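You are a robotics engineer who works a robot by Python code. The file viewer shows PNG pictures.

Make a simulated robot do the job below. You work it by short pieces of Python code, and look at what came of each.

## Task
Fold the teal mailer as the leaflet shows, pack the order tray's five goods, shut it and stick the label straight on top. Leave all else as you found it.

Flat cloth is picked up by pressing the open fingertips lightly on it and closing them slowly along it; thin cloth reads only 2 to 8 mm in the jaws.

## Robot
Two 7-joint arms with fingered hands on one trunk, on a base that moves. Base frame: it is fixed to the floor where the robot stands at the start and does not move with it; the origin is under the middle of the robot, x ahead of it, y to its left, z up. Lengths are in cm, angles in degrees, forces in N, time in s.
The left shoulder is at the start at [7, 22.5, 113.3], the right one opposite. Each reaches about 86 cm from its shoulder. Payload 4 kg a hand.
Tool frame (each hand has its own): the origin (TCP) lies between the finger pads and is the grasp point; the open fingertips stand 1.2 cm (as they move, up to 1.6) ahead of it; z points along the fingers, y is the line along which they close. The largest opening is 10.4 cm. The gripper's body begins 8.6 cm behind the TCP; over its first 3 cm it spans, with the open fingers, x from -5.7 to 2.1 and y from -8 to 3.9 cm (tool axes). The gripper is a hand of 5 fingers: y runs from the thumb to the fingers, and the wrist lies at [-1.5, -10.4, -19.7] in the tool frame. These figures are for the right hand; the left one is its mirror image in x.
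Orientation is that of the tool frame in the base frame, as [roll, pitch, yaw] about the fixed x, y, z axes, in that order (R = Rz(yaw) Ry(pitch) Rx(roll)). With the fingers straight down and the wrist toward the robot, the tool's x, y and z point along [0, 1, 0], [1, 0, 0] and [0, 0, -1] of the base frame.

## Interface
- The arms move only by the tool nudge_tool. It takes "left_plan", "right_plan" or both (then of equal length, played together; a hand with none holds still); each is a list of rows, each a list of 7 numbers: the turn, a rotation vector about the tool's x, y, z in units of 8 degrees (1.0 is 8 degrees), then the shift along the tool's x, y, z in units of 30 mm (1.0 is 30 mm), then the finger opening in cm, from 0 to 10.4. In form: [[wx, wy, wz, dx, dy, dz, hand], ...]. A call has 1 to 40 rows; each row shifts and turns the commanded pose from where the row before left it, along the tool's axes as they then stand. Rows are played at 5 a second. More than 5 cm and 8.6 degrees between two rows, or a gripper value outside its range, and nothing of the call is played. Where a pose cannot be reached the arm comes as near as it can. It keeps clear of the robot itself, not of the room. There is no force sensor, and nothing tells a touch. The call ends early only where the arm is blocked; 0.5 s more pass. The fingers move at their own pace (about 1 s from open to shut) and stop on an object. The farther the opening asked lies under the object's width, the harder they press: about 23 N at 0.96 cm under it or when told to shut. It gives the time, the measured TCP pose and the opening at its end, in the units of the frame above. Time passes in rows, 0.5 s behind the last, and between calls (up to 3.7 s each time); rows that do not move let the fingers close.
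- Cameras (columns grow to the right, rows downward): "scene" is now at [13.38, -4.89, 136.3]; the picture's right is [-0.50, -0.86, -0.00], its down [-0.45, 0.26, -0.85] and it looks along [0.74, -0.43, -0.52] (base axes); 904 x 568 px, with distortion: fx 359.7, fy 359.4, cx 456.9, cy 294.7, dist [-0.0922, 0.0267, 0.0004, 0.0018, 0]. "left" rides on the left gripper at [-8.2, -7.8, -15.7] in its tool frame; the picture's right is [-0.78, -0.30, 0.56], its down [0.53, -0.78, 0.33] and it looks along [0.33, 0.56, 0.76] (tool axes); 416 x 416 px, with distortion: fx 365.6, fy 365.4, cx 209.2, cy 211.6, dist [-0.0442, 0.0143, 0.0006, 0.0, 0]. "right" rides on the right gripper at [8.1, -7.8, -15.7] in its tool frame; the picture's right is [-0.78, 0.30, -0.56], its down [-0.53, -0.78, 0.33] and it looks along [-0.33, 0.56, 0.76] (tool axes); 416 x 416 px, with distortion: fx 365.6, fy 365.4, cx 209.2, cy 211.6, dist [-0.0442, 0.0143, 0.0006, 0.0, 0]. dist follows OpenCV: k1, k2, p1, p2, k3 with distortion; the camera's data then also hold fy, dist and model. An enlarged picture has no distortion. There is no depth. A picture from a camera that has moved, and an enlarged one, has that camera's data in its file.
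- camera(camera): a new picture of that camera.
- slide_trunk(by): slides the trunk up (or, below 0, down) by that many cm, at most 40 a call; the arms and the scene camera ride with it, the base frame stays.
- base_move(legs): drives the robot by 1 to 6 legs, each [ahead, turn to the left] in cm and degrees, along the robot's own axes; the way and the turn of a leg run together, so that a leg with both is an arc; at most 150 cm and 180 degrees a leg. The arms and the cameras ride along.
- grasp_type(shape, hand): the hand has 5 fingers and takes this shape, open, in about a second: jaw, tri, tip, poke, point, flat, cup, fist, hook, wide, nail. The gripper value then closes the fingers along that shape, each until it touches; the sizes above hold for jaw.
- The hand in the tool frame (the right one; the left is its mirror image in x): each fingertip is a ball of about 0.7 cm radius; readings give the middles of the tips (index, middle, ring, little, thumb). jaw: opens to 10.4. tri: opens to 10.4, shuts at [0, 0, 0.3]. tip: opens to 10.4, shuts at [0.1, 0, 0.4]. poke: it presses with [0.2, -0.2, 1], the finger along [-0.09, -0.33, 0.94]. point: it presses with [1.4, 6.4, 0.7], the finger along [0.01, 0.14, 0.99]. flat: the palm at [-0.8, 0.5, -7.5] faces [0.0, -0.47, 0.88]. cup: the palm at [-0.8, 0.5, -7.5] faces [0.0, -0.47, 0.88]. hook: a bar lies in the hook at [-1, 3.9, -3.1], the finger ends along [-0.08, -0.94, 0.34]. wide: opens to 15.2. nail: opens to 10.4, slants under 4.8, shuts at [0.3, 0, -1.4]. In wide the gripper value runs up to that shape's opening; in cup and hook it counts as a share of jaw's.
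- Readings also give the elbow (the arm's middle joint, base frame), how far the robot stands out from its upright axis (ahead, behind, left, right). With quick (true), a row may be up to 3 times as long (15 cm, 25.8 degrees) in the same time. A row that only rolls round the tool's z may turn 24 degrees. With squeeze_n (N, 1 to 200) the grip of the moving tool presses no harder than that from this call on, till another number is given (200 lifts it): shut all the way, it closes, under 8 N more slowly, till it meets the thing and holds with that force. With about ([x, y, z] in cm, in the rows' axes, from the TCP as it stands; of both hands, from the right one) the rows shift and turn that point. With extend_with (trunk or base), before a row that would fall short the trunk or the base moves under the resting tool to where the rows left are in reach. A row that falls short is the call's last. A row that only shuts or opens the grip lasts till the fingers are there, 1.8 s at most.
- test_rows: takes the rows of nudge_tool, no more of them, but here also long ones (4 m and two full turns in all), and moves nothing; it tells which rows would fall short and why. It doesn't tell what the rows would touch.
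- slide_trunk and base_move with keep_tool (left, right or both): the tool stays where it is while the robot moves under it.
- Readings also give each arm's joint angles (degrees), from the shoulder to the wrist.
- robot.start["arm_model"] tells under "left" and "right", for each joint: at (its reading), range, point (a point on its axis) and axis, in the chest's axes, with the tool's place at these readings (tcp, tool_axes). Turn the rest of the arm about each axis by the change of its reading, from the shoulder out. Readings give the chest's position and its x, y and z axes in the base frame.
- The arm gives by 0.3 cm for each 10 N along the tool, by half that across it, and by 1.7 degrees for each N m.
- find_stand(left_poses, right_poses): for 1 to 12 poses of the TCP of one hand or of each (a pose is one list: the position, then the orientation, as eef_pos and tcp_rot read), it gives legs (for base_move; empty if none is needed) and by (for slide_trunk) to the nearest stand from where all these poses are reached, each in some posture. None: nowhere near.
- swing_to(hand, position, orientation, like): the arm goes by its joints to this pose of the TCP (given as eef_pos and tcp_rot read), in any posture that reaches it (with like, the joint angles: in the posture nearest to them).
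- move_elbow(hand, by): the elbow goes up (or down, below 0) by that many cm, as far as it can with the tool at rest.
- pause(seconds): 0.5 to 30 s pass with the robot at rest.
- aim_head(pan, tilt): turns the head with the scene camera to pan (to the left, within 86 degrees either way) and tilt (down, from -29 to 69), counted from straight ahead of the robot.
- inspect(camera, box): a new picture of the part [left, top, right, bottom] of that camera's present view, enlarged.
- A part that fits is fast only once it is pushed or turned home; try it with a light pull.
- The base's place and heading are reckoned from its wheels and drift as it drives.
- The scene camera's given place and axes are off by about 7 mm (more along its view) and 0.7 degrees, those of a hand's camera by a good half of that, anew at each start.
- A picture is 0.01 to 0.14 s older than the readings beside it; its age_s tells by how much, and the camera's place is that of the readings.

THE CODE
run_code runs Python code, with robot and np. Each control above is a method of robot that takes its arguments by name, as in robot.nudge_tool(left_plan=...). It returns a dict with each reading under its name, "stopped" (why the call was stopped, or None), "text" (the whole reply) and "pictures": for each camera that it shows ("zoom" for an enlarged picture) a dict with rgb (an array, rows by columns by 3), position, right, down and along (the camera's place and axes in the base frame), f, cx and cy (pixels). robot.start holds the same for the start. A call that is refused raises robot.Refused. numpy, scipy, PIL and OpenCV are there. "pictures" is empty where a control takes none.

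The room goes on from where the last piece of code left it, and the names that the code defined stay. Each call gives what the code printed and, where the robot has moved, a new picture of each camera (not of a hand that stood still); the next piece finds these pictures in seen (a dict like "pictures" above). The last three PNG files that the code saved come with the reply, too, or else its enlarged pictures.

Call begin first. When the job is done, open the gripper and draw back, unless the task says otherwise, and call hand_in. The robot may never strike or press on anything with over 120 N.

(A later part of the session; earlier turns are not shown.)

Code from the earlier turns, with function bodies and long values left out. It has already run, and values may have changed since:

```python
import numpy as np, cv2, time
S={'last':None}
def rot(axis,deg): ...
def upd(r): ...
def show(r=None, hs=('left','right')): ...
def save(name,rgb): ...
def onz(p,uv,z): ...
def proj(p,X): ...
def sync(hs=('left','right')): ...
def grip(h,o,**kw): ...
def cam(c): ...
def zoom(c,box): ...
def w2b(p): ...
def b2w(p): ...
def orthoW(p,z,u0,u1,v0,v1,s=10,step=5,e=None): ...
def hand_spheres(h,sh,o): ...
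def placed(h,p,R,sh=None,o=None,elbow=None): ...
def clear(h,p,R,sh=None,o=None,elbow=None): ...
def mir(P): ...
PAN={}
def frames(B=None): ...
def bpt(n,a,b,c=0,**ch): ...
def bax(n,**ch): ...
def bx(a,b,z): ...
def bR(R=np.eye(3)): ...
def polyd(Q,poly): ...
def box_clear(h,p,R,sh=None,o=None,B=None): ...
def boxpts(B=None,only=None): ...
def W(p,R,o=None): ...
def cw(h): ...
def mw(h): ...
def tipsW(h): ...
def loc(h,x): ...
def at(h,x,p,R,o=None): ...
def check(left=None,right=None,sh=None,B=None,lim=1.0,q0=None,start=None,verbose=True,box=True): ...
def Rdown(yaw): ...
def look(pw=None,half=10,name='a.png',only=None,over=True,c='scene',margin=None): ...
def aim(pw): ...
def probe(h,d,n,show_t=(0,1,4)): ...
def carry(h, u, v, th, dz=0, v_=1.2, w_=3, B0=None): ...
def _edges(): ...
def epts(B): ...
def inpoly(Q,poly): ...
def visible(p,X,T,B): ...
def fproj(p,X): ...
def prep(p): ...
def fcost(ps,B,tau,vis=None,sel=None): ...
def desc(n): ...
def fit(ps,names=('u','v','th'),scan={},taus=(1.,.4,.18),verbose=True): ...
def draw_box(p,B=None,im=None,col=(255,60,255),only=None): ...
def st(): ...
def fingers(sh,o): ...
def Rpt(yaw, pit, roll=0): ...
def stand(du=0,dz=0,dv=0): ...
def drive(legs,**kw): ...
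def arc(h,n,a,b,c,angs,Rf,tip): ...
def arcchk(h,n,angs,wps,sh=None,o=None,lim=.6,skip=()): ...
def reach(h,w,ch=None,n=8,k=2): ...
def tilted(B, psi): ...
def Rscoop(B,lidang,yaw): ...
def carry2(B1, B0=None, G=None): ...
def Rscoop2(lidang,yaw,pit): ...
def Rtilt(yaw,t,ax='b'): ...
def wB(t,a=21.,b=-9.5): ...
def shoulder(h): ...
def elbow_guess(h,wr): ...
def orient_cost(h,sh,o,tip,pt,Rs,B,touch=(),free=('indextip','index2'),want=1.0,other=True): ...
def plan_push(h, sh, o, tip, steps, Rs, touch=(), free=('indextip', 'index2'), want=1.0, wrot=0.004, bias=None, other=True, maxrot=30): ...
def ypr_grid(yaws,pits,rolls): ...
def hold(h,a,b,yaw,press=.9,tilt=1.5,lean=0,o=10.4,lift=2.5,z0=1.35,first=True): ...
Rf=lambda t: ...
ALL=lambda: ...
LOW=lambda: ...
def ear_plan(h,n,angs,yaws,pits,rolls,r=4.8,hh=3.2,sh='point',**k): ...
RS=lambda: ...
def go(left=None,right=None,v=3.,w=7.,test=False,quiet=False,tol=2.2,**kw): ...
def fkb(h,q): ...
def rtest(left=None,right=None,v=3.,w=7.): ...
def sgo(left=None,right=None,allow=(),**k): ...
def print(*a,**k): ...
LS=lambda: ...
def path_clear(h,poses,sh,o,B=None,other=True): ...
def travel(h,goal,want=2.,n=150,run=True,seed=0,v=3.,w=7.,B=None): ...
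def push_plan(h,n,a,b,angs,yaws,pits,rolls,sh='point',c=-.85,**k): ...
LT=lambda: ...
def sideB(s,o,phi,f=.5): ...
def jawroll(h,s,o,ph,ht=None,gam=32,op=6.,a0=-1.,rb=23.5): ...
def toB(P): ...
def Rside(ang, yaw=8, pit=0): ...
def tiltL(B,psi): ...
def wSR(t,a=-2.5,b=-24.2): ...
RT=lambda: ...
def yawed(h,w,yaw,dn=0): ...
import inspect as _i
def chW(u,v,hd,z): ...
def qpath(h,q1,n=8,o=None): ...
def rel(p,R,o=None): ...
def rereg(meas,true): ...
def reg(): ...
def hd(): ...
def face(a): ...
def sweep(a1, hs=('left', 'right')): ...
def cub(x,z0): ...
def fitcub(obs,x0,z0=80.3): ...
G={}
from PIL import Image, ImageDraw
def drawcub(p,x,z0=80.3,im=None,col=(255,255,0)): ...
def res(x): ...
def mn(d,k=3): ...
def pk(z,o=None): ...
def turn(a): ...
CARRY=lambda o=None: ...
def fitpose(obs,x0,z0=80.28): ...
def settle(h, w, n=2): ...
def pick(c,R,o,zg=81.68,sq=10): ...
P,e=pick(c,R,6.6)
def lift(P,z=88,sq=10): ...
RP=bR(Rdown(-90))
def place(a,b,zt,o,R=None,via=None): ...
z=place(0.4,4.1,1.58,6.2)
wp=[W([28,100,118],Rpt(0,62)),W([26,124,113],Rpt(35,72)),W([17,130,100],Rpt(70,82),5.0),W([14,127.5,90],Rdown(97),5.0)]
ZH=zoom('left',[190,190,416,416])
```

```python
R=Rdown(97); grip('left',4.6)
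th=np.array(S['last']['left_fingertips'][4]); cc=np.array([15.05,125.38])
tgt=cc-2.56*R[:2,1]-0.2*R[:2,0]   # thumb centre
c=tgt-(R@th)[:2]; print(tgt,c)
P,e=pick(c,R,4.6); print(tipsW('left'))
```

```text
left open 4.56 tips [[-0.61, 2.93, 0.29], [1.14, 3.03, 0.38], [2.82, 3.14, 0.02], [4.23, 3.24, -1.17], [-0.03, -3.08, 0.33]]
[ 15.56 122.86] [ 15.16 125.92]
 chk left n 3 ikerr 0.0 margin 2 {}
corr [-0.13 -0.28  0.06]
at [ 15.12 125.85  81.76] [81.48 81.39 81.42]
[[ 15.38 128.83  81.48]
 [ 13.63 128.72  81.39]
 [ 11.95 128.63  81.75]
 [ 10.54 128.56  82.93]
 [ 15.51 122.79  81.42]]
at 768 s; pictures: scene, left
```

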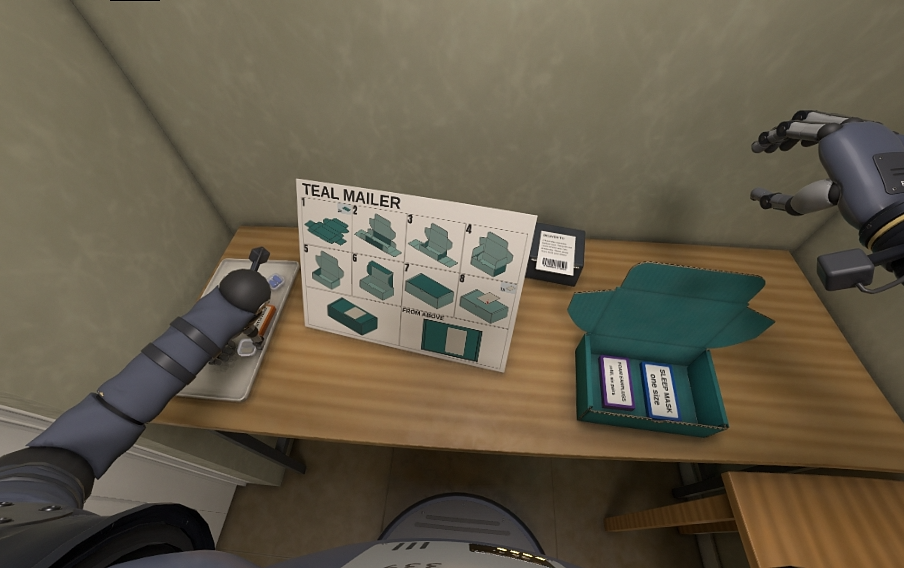

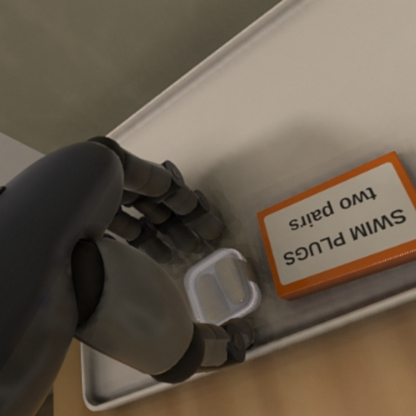

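```python
p0,R0=cw('left'); go(left=W(p0+[0,0.1,-.14],R0),quiet=True); print(tipsW('left')[[0,1,4],2])
lift(P,z=87,sq=8)
```

```text
[81.44 81.35 81.38]
left open 2.99 tips [[-0.63, 2.09, 0.44], [1.16, 2.08, 0.38], [2.81, 1.55, 0.01], [4.12, 1.84, -1.22], [0.04, -2.52, 0.26]]
opening 2.99 2.76 [[-0.58, 2.13, 0.47], [1.1, 2.24, 0.45], [2.83, 1.47, 0.01], [4.14, 1.74, -1.2], [0.04, -2.43, 0.28]]
at 772 s; pictures: scene, left
```

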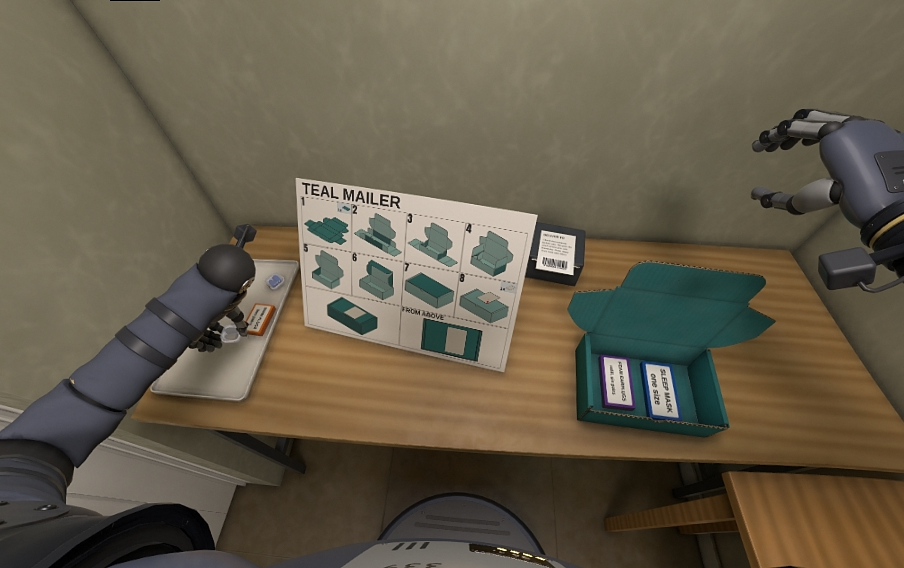

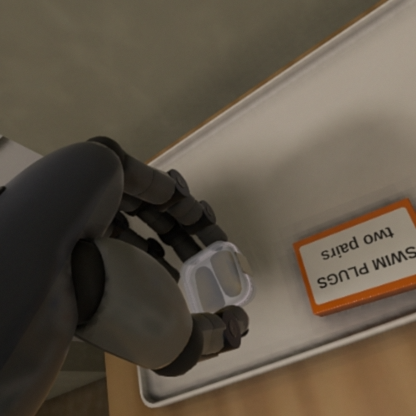

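```python
sgo(left=[W([17,130,98],Rpt(70,80)),W([27,124,114],Rpt(35,70)),W([28,100,118],Rpt(0,62)),CARRY()],v=2.5,w=6); print(S['last']['left_opening'])
assert S['last']['left_opening']>2.2
turn(-42); aim(bx(0,0,5)); z=reg(); show(hs=('left',))
print([toB(b2w(onz(z,uv,81.7))).round(2) for uv in ((362,274),(410,246),(470,323),(417,352))])
```

```text
chk left n 35 ikerr 0.0 margin 2 {}
  left at [ 94.91   4.92 117.92] err [ 0.12 -0.1  -0.08] rot [ 0.25  0.14 -0.3 ] op 2.6
2.6
{('left', 'leaflet'): 4.6}
robot [-26.85  79.58 125.16] heading -42.625688843693126 None 
fit {'u': 12.31, 'v': 48.49, 'th': -5.17} score 164
 rereg da 0.29 shift at mark [0.16 0.17]
t 781.8 stopped: None base [43.23, -14.61, -32.7] chest [43.35, -14.39, 125.16]
  left [94.35, -35.17, 117.97] [150.1, 0.0, 32.0] open 2.6 jaw q [53.7, 40.0, -36.8, 129.2, 38.1, -76.2, 38.0] elb [90.56, 5.87, 111.04]
[array([[5.52, 6.88, 1.7 ]]), array([[5.76, 1.54, 1.7 ]]), array([[-4.2 ,  1.28,  1.7 ]]), array([[-4.04,  6.71,  1.7 ]])]
at 782 s; pictures: scene, right, left, a.png
```

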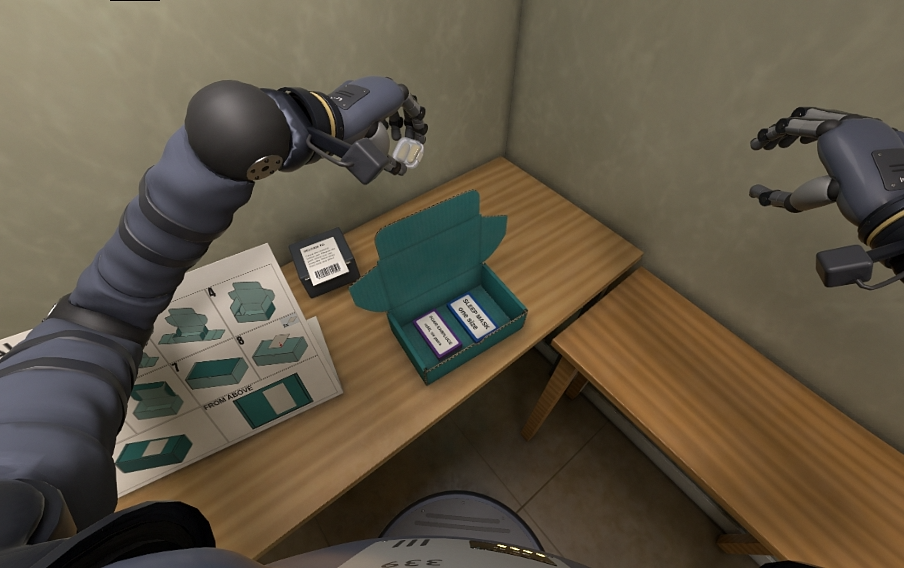

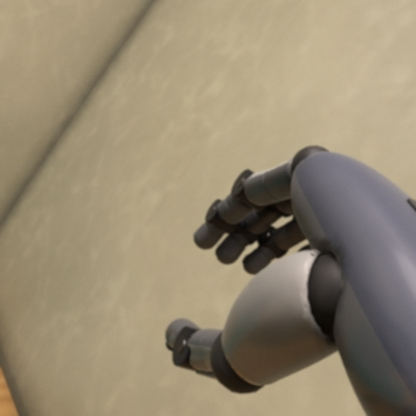

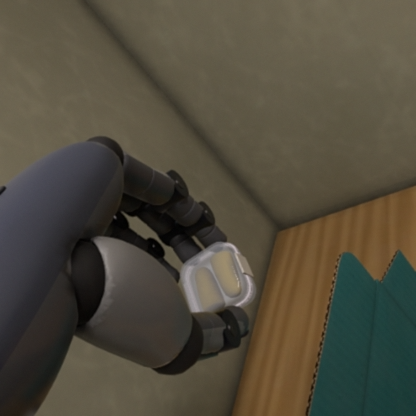

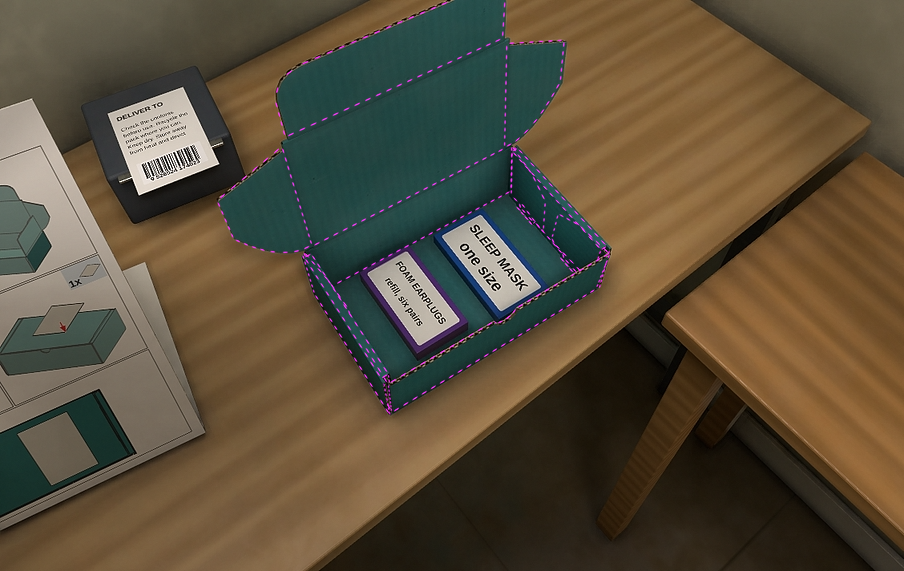

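```python
z=place(-2.4,4.0,3.22,4.6); save('c.png',z['rgb'])
turn(0)
x=G['swim']
wp=[W([28,100,118],Rpt(0,62)),W([26,124,113],Rpt(10,70)),W([21,128,100],Rpt(0,82),8.2),W([21.0,127.5,90],Rdown(x[2]),8.2)]
sgo(left=wp); show(hs=('left',))
ZH=zoom('left',[166,166,416,416]); save('a.png',np.array(drawcub(ZH,G['swim']).resize((832,832),Image.BICUBIC))); print(proj(ZH,w2b(cub(G['swim'],80.3))).round()*2)
```

```text
chk left n 21 ikerr 0.0 margin 10 {}
at [-2.39  4.04  3.1 ] 2.6
left open 4.51 tips [[-0.59, 3.23, 0.45], [1.05, 2.94, 0.4], [2.76, 3.09, 0.0], [4.26, 3.18, -1.16], [-0.04, -3.12, 0.38]]
 chk left n 21 ikerr 0.0 margin 9 {}
fit {'u': 12.15, 'v': 48.32, 'th': -5.46} score 164
{('left', 'leaflet'): 4.2}
robot [-26.83  79.49 125.2 ] heading -0.7138575816134054 None 
 chk left n 33 ikerr 0.0 margin 12 {}
  left at [82.14 41.04 89.55] err [ 0.11 -0.1  -0.45] rot [-0.48 -0.16 -0.02] op 8.45
t 801.8 stopped: None base [42.99, -14.22, 9.4] chest [43.35, -14.35, 125.22]
  left [82.14, 41.04, 89.55] [179.9, 0.5, 96.7] open 8.45 jaw q [-2.3, 82.7, -19.5, 100.5, 67.3, -34.0, 17.7] elb [42.6, 41.46, 120.34]
[[280. 274.]
 [442. 174.]
 [606. 466.]
 [406. 564.]
 [306. 288.]
 [464. 192.]
 [622. 474.]
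 [432. 568.]]
at 802 s; pictures: scene, right, left, c.png, a.png
```

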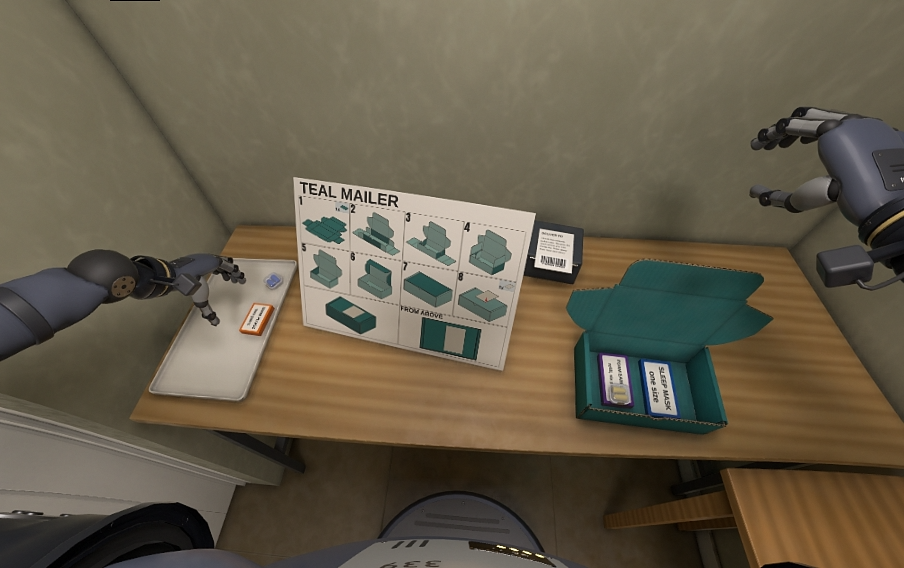

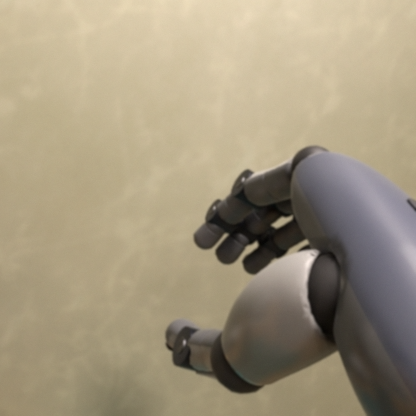

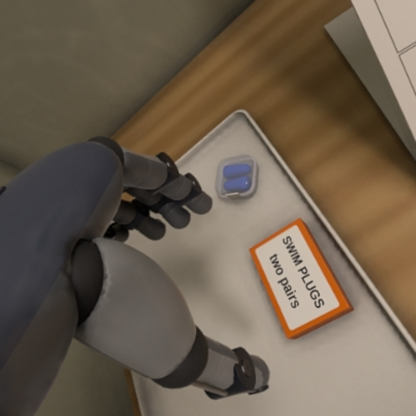

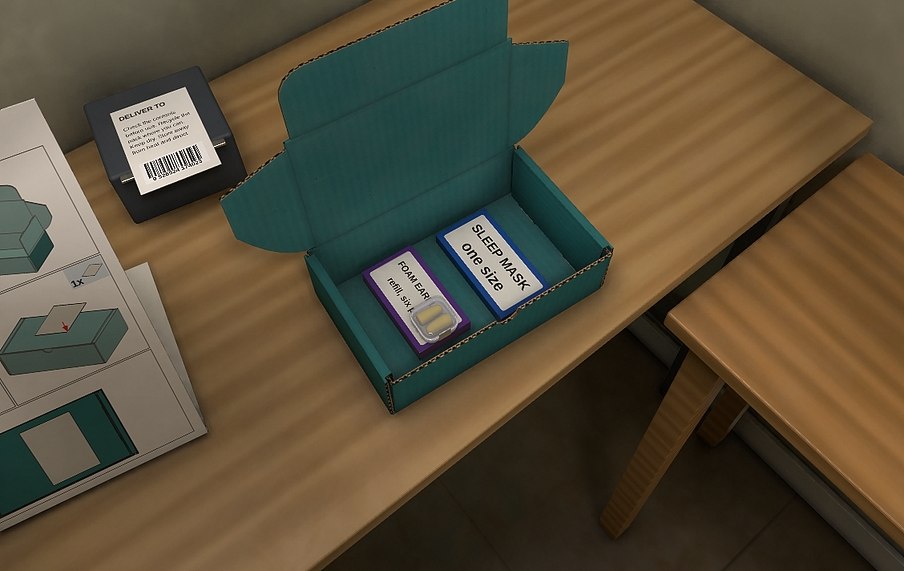

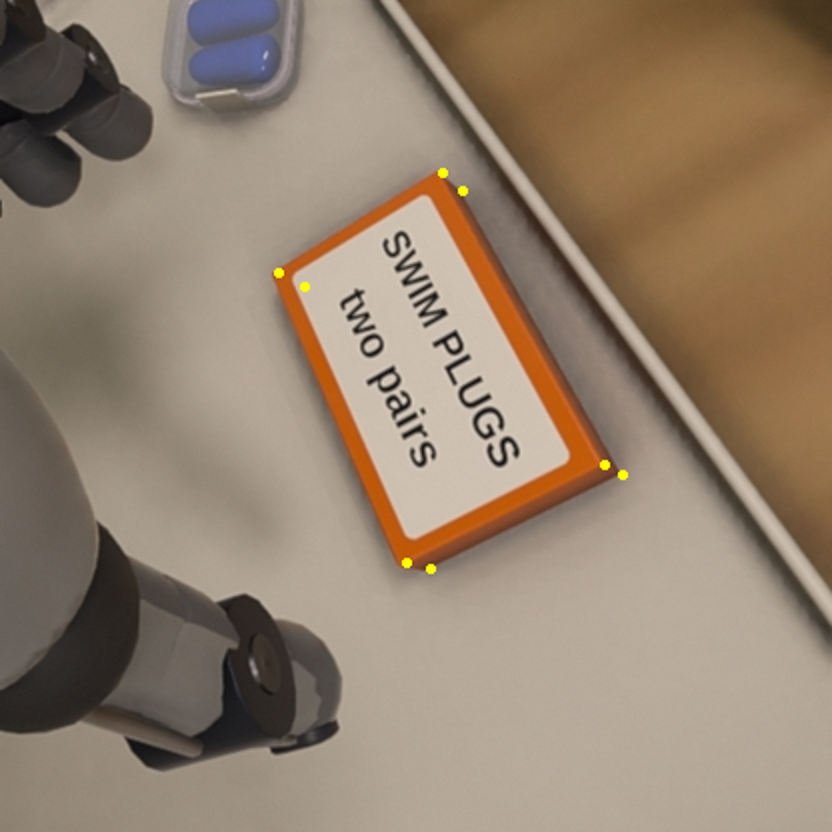

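```python
x=fitpose([(ZH,{0:(274,273),1:(440,171),2:(602,465),3:(401,564)},2)],G['swim'])
print(b2w(np.array(S['last']['left_elbow'])))
upd(robot.move_elbow(hand='left',by=-14)); sync(); print(b2w(np.array(S['last']['left_elbow'])))
R=Rdown(x[2]); c=np.array(x[:2])-0.25*R[:2,0]
sgo(left=W([c[0],c[1],86],R),quiet=True)
P,e=pick(c,R,8.2,zg=81.64)
lift(P,z=87); show(hs=('left',))
```

```text
[ 21.83 125.52  -3.46] rms px 0.82
[-17.76 134.74 120.34]
[-20.28 129.19 106.41]
 chk left n 3 ikerr 0.0 margin 44 {}
 chk left n 1 ikerr 0.0 margin 47 {}
corr [-0.16 -0.07 -0.31]
at [ 21.78 125.35  81.74] [81.33 81.39 81.43]
left open 6.79 tips [[-0.53, 3.82, 0.4], [1.11, 3.78, 0.42], [2.77, 3.66, 0.1], [4.24, 3.68, -1.11], [-0.04, -4.38, 0.27]]
opening 6.79 6.36 [[-0.61, 3.64, 0.44], [1.11, 3.67, 0.48], [2.77, 3.66, 0.1], [4.18, 3.43, -1.2], [-0.1, -4.27, 0.31]]
t 811.5 stopped: None base [42.99, -14.22, 9.4] chest [43.33, -14.42, 125.12]
  left [83.43, 39.23, 87.33] [179.9, 0.0, 96.7] open 6.36 jaw q [-5.1, 52.2, 6.3, 100.4, 51.7, -59.1, 1.5] elb [42.11, 34.87, 104.89]
at 811 s; pictures: scene, left
```

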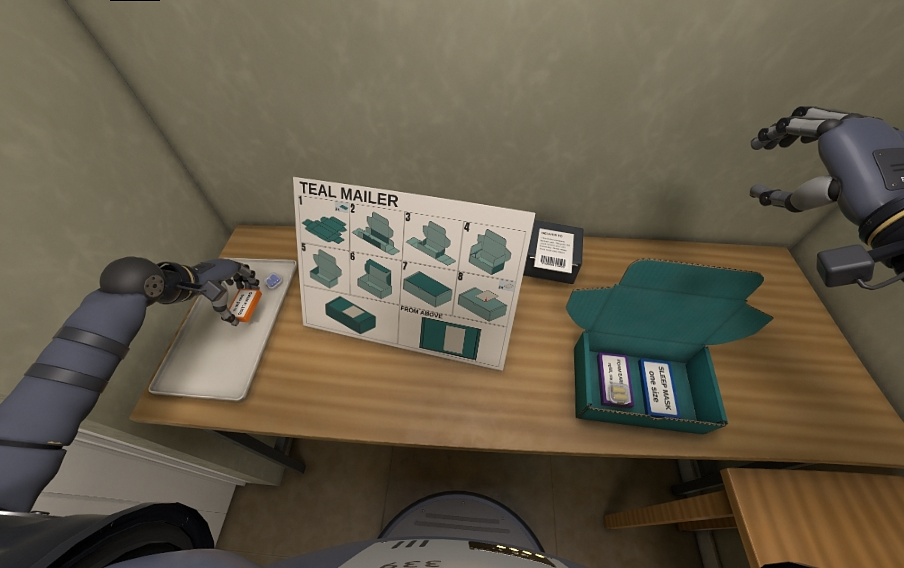

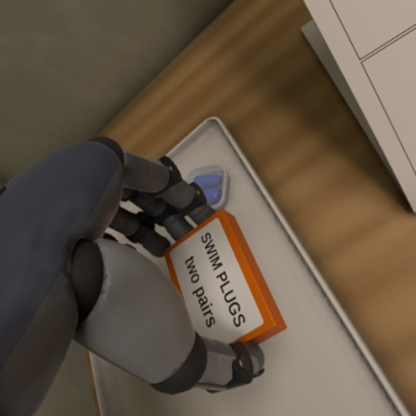

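```python
sgo(left=[W([22,128,100],Rpt(0,82)),W([26,124,113],Rpt(10,70)),W([28,100,118],Rpt(0,62)),CARRY()],v=2.5,w=6); print(S['last']['left_opening'])
assert S['last']['left_opening']>5.5
turn(-42); aim(bx(0,0,5)); z=reg()
RP=bR(Rdown(-90)); w=W(bx(0.4,-3.4,3),RP); print(mn(box_clear('left',w[0],w[1],'jaw',7.6)))
z=place(0.4,-3.4,3.02,7.6)
```

```text
chk left n 34 ikerr 0.0 margin 12 {}
  left at [ 95.14   4.03 118.14] err [ 0.17 -0.24  0.14] rot [0.49 0.28 0.  ] op 6.34
6.34
{('left', 'leaflet'): 4.2}
robot [-26.82  79.59 125.12] heading -42.21385758161341 None 
fit {'u': 12.13, 'v': 48.31, 'th': -5.55} score 163
 rereg da -0.09 shift at mark [-0.02 -0.01]
[(0.8, 'eBR', 'middle1'), (0.8, 'iR', 'middle1'), (0.8, 'sR', 'middle1')]
 chk left n 22 ikerr 0.0 margin 10 {}
at [ 0.52 -3.58  3.09] 6.52
left open 7.61 tips [[-0.69, 4.44, 0.4], [1.15, 4.55, 0.42], [2.78, 4.69, -0.07], [4.26, 4.52, -1.31], [-0.16, -4.65, 0.37]]
 chk left n 22 ikerr 0.0 margin 10 {}
fit {'u': 12.17, 'v': 48.32, 'th': -5.51} score 163
at 833 s; pictures: scene, right, left, a.png
```

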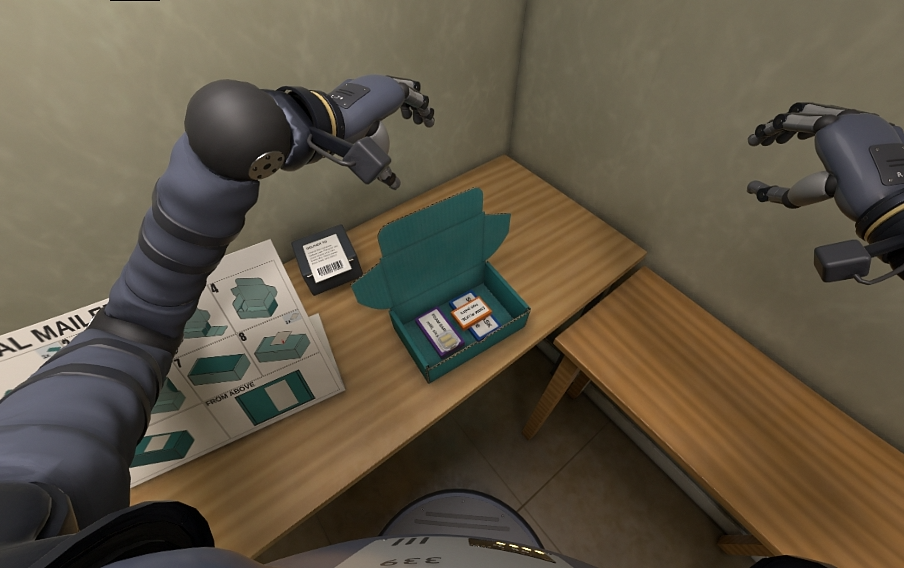

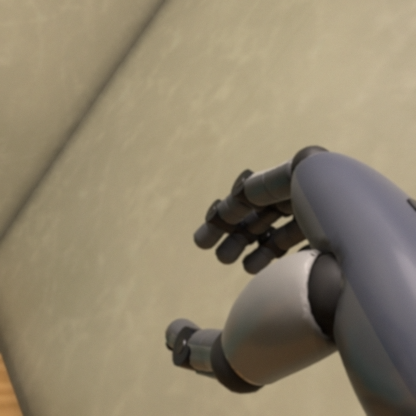

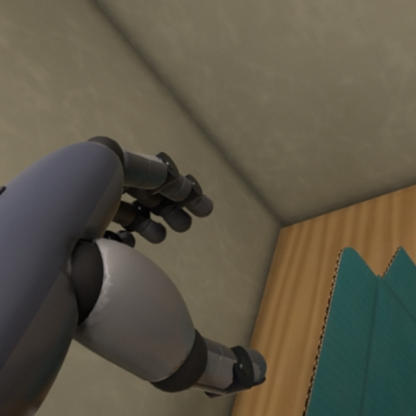

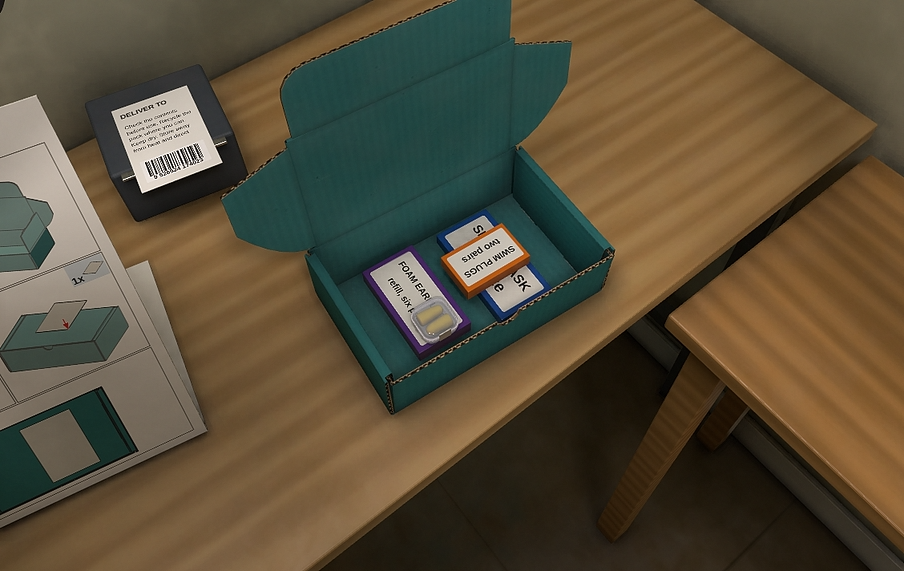

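```python
turn(0)
wp=[W([28,100,118],Rpt(0,62)),W([27,124,113],Rpt(5,68)),W([28,129,100],Rpt(-15,80),5),W([29.5,128.5,88],Rdown(-35),5)]
print({k:v for k,v in check(left=wp,lim=6,verbose=False)['left'].items() if v[0]<8})
sgo(left=wp); show(hs=('left',)); print(b2w(np.array(S['last']['left_elbow'])))
ZH=zoom('left',[166,166,416,416])
save('b.png',orthoW(ZH,81.1,24,40,117,133,s=44,step=1))
```

```text
{('left', 'leaflet'): 4.3}
robot [-26.88  79.66 124.96] heading 0.7757653552764516 None 
{'table': (6.9, 'middletip', 31), 'leftwall': (4.6, 'wrist', 31)}
 chk left n 32 ikerr 0.0 margin 13 {}
  left at [90.53 43.56 87.94] err [ 0.2  -0.04 -0.06] rot [-0.23  0.22  0.18] op 4.95
t 841.1 stopped: None base [43.44, -14.33, 10.8] chest [43.3, -14.44, 125.08]
  left [90.53, 43.56, 87.94] [-179.9, 0.3, 65.2] open 4.95 jaw q [31.2, 51.0, -16.4, 63.2, 80.1, -67.5, -52.1] elb [53.5, 36.13, 107.98]
[ -8.07 127.56 107.98]
at 841 s; pictures: scene, right, left, b.png
```

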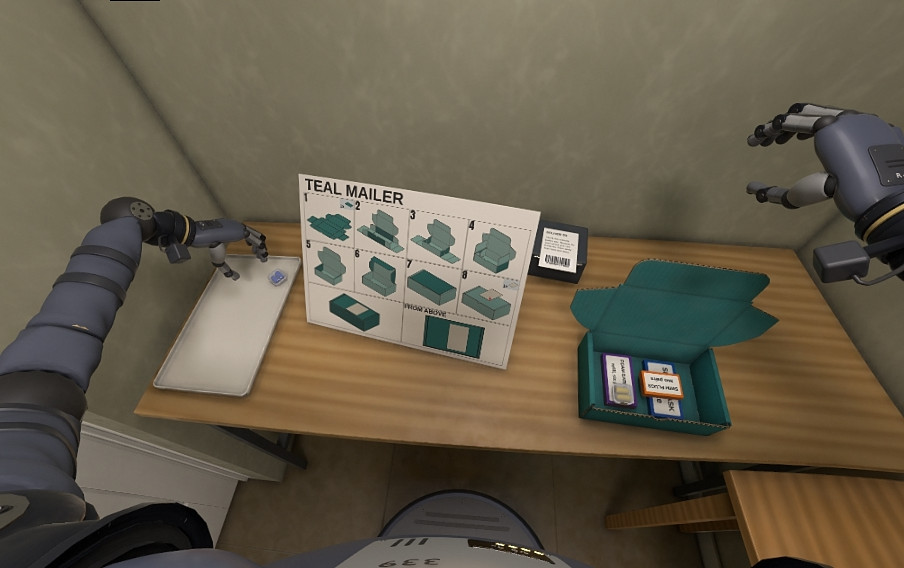

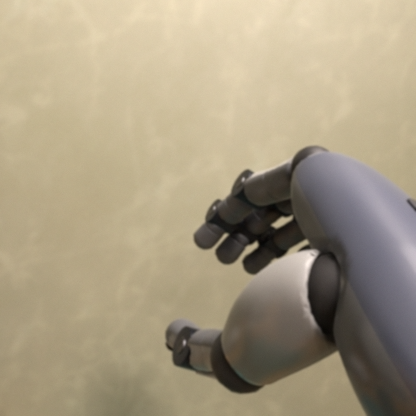

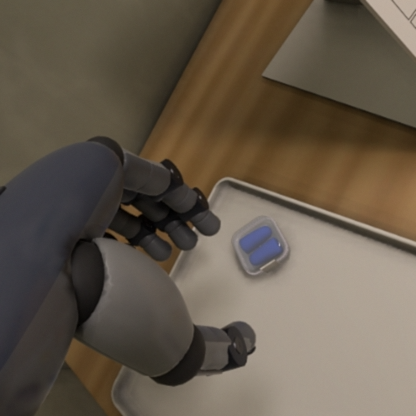

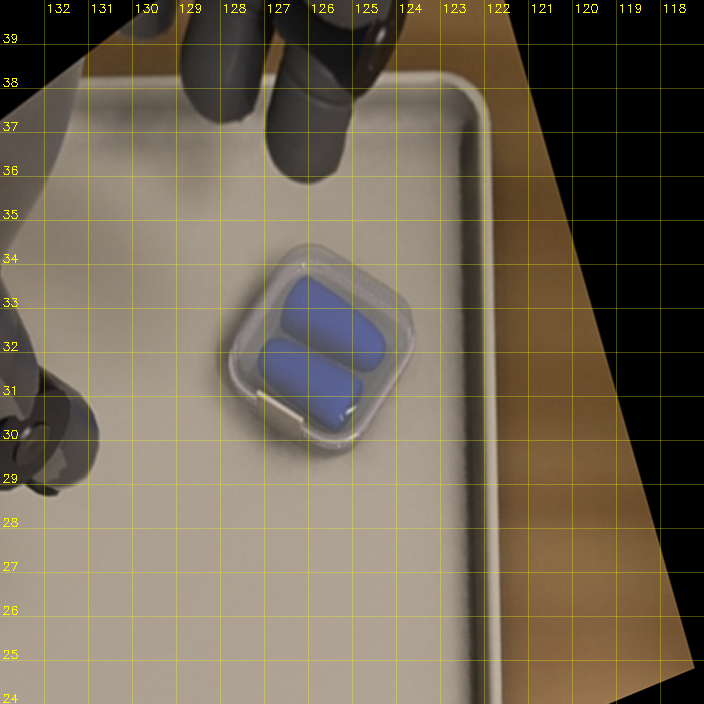

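```python
R=Rdown(-33); c=np.array([32.05,125.72])-0.25*R[:2,0]
P,e=pick(c,R,5.0,zg=81.62)
lift(P,z=87,sq=8)
```

```text
chk left n 3 ikerr 0.0 margin 49 {}
corr [ 0.03 -0.19 -0.25]
at [ 31.98 125.47  81.62] [81.22 81.2  81.32]
left open 3.18 tips [[-0.65, 2.39, 0.41], [1.04, 2.32, 0.45], [2.78, 1.7, -0.04], [4.19, 2.08, -1.33], [0.02, -2.54, 0.37]]
opening 3.18 3.01 [[-0.54, 2.16, 0.45], [1.04, 2.32, 0.45], [2.69, 1.62, 0.06], [4.19, 1.88, -1.31], [0.02, -2.54, 0.37]]
at 849 s; pictures: scene, left
```

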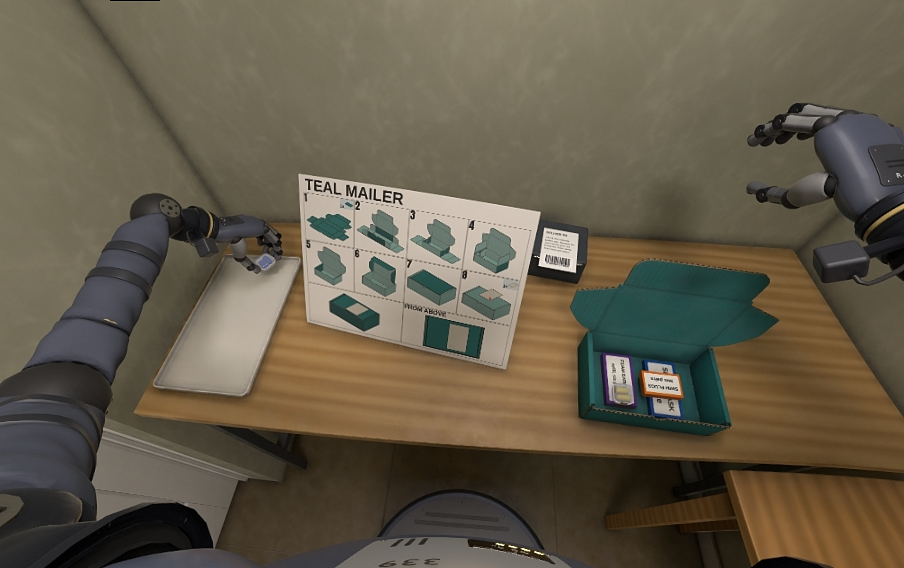

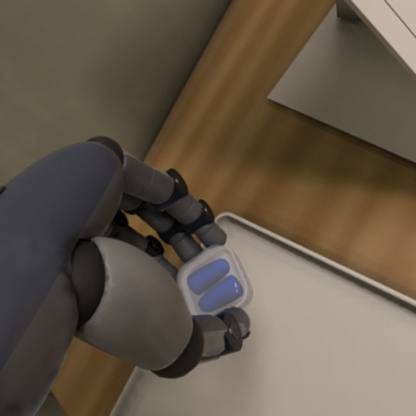

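```python
sgo(left=[W([28,129,100],Rpt(-15,80)),W([27,124,113],Rpt(5,68)),W([28,100,118],Rpt(0,62)),CARRY()],v=2.5,w=6); print(S['last']['left_opening'])
assert S['last']['left_opening']>2.3
turn(-42); aim(bx(0,0,5)); z=reg()
RP=bR(Rdown(-90))
for t in (0,4,7):
    Rq=bR(rot([0,1,0],-t)@Rdown(-90)); w=W(bx(1.9,4.2,3.3),Rq); print(t,Rq[:,2].round(2),mn(box_clear('left',w[0],w[1],'jaw',4.6)))
print([toB(b2w(onz(z,uv,82.5))).round(2) for uv in ((434,318),)])
```

```text
chk left n 33 ikerr 0.0 margin 13 {}
  left at [ 94.38   5.49 118.  ] err [-0.08 -0.    0.  ] rot [ 0.12  0.07 -0.2 ] op 3.11
3.11
{('left', 'leaflet'): 3.9}
robot [-26.97  79.5  125.04] heading -42.42423464472355 None 
fit {'u': 12.15, 'v': 48.31, 'th': -5.49} score 166
 rereg da -0.03 shift at mark [ 0.   -0.02]
0 [-0. -0. -1.] [(-0.1, 'lid', 'little0'), (0.3, 'B', 'little1'), (0.6, 'wL', 'cuff')]
4 [ 0.07 -0.01 -1.  ] [(0.5, 'B', 'littletip'), (0.5, 'lid', 'little1'), (1.6, 'eBL', 'thumb1')]
7 [ 0.12 -0.01 -0.99] [(0.6, 'B', 'littletip'), (0.7, 'lid', 'little2'), (1.6, 'eBL', 'thumb1')]
[array([[-2.23,  3.94,  2.5 ]])]
at 858 s; pictures: scene, right, left, a.png
```

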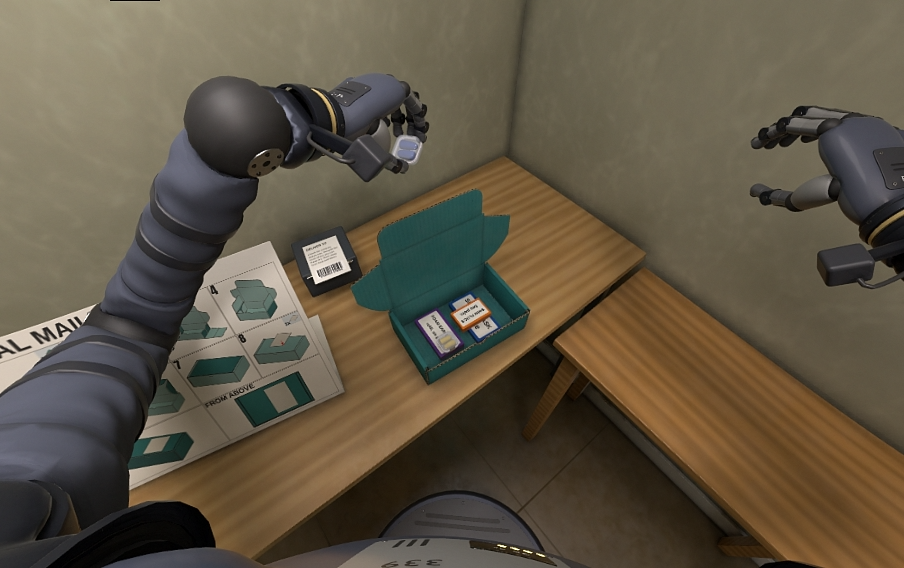

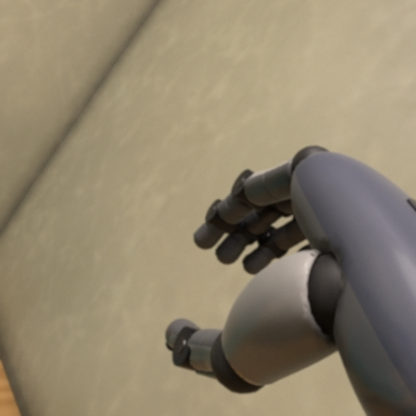

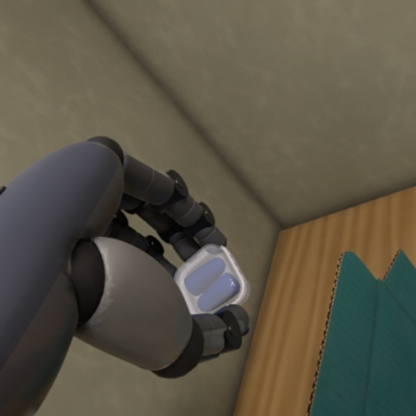

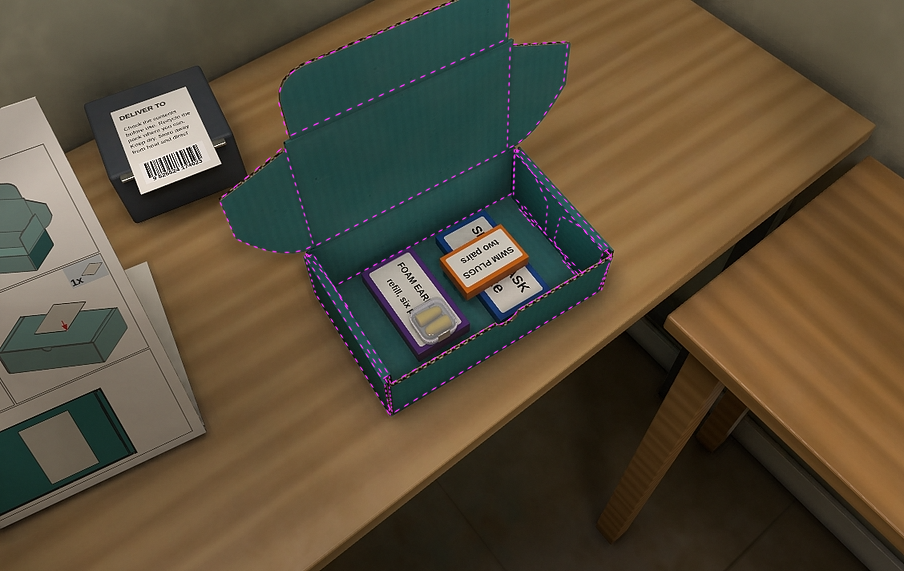

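```python
Rq=bR(rot([0,1,0],-4)@Rdown(-90))
z=place(1.7,4.2,3.24,4.5,R=Rq)
z2=look(pw=LOW(),name='b.png',over=False)
```

```text
chk left n 22 ikerr 0.0 margin 10 {'B': (0.8, 'littletip', 21), 'lid': (0.7, 'little1', 21)}
at [1.83 4.28 3.32] 3.02
left open 4.38 tips [[-0.57, 2.92, 0.43], [1.07, 2.99, 0.39], [2.84, 3.02, -0.02], [4.25, 3.24, -1.23], [-0.01, -3.03, 0.34]]
 chk left n 21 ikerr 0.0 margin 10 {}
fit {'u': 12.14, 'v': 48.31, 'th': -5.42} score 166
at 871 s; pictures: scene, left, a.png, b.png
```

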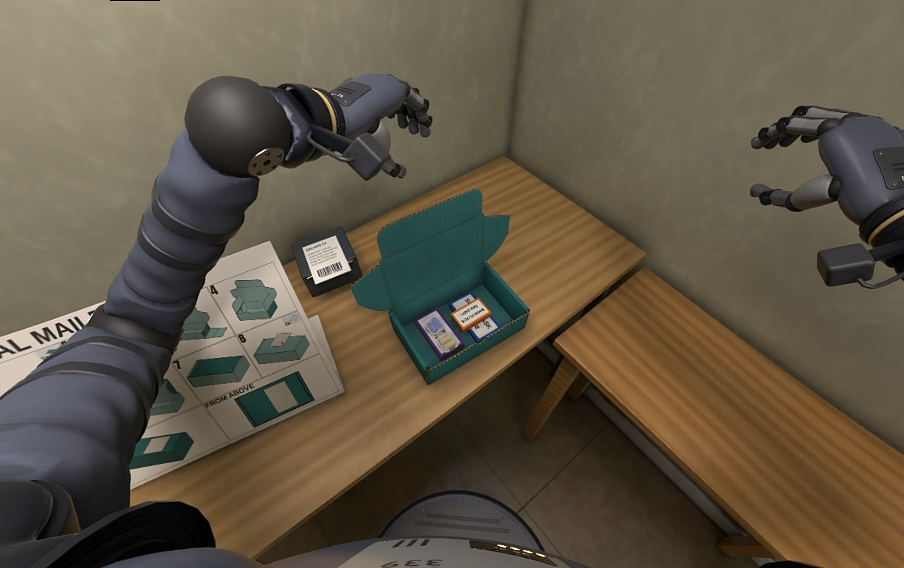

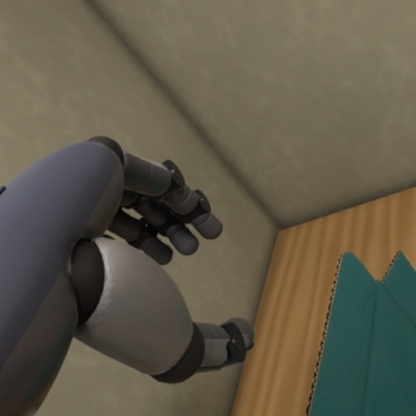

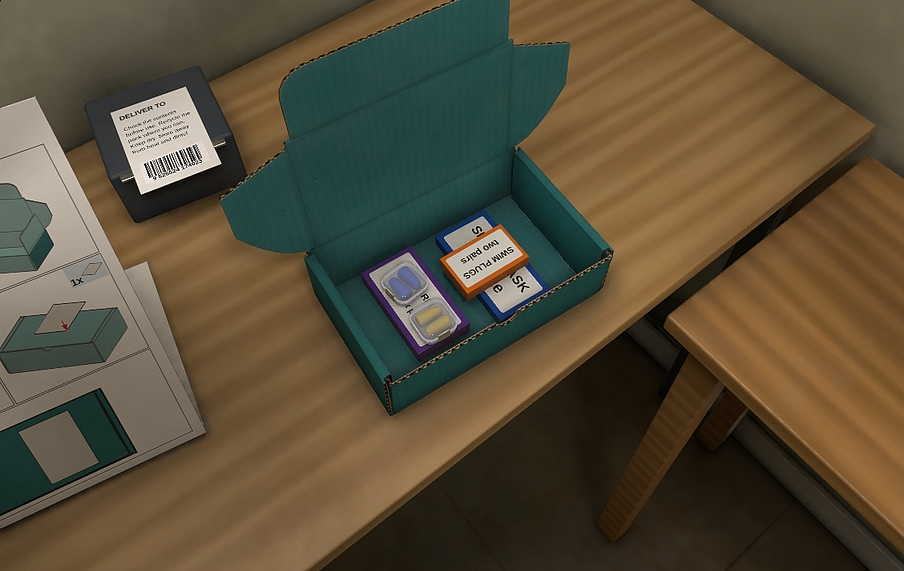

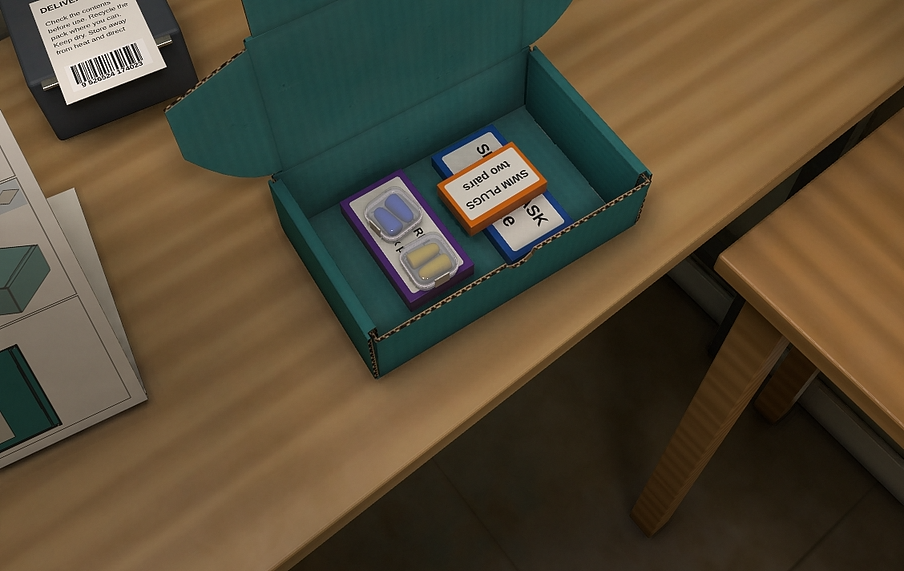

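```python
for k in ('lid','tuck','wR','B','F'): print(k,PAN[k])
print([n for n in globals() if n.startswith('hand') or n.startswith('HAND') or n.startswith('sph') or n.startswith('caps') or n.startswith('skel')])
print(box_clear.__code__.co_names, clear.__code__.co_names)
print(toB(bpt('lid',27.25,0)),toB(bpt('lid',13.75,0)),toB(bpt('tuck',33.35,0)),toB(bpt('wR',22,-16.2)),toB(bpt('wR',22,-16.2,wR=90)),toB(bpt('wR',22,-15,c=-.85,wR=90)))
```

```text
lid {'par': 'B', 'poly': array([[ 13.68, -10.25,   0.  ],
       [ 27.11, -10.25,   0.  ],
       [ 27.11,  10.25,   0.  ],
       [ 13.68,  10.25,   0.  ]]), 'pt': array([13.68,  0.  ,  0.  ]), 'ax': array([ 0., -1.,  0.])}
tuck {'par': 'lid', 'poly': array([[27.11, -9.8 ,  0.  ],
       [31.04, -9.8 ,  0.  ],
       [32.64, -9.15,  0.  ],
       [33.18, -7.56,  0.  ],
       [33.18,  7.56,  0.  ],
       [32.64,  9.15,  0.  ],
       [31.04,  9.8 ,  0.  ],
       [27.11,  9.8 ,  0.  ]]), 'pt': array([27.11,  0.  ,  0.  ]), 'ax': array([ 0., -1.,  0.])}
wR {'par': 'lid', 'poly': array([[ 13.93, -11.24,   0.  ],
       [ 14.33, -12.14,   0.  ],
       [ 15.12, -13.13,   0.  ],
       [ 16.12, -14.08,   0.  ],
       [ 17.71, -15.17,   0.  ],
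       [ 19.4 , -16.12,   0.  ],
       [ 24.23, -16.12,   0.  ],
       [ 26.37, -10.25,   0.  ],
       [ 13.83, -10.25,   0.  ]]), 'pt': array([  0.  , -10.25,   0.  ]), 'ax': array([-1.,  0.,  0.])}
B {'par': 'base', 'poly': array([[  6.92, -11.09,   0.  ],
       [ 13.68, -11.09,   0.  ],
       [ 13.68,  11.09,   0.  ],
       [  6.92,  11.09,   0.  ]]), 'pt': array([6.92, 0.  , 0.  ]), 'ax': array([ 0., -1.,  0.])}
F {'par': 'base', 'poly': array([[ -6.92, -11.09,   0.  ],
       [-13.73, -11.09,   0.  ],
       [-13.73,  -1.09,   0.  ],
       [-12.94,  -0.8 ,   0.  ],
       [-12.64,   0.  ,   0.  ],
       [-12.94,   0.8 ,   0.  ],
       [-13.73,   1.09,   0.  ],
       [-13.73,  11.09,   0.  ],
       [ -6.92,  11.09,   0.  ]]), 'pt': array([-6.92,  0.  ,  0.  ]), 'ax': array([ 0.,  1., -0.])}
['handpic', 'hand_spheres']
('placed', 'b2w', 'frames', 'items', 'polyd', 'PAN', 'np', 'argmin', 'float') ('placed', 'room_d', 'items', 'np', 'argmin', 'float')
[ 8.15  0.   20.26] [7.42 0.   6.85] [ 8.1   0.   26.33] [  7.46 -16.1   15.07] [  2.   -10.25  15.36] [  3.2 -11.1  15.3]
at 871 s; pictures: none, as the robot has not moved
```

```python
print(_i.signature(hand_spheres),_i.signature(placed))
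for o in (0.2,):
    r=hand_spheres('right','jaw',o)
    print(type(r),len(r))
    C,Rr,N=r
    import collections
    d=collections.OrderedDict()
    for c,rr,n in zip(C,Rr,N): d.setdefault(n,[]).append((np.round(c,1).tolist(),round(float(rr),2)))
    for n,v in d.items(): print(n,len(v),v[0],v[-1])
```

```text
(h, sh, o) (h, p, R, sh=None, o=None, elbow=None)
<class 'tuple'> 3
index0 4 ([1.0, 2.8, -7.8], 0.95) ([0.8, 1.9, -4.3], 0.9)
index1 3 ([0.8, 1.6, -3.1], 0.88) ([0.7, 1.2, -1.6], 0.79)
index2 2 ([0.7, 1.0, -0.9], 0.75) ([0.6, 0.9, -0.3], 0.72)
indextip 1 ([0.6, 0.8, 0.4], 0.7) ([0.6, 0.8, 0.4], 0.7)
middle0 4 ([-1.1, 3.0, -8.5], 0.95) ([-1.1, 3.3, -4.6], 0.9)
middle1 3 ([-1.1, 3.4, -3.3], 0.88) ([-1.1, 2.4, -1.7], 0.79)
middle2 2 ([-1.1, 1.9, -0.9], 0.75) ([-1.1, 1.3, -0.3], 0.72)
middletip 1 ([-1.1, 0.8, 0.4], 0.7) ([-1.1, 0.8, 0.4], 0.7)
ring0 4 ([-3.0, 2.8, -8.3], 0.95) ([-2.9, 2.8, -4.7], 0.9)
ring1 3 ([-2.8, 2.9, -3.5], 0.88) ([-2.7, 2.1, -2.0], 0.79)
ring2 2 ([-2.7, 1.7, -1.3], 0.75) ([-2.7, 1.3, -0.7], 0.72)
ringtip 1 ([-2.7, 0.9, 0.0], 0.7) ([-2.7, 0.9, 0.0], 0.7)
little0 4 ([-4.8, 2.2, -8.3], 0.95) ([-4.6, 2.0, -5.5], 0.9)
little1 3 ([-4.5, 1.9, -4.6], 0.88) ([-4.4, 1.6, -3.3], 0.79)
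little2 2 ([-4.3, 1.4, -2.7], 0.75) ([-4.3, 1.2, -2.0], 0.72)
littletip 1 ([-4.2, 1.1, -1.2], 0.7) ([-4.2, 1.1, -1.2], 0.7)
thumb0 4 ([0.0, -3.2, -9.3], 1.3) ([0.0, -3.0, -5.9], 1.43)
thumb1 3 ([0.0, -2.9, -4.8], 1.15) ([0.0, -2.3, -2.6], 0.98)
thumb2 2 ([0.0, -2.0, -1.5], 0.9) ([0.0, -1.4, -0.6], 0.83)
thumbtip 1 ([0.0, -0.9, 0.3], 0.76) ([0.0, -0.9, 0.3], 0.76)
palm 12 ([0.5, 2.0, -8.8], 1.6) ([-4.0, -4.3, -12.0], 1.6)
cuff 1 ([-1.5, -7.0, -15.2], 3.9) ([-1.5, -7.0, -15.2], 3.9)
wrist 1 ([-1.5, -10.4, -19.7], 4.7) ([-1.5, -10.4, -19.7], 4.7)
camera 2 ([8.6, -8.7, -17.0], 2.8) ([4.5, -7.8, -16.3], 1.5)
at 871 s; pictures: none, as the robot has not moved
```

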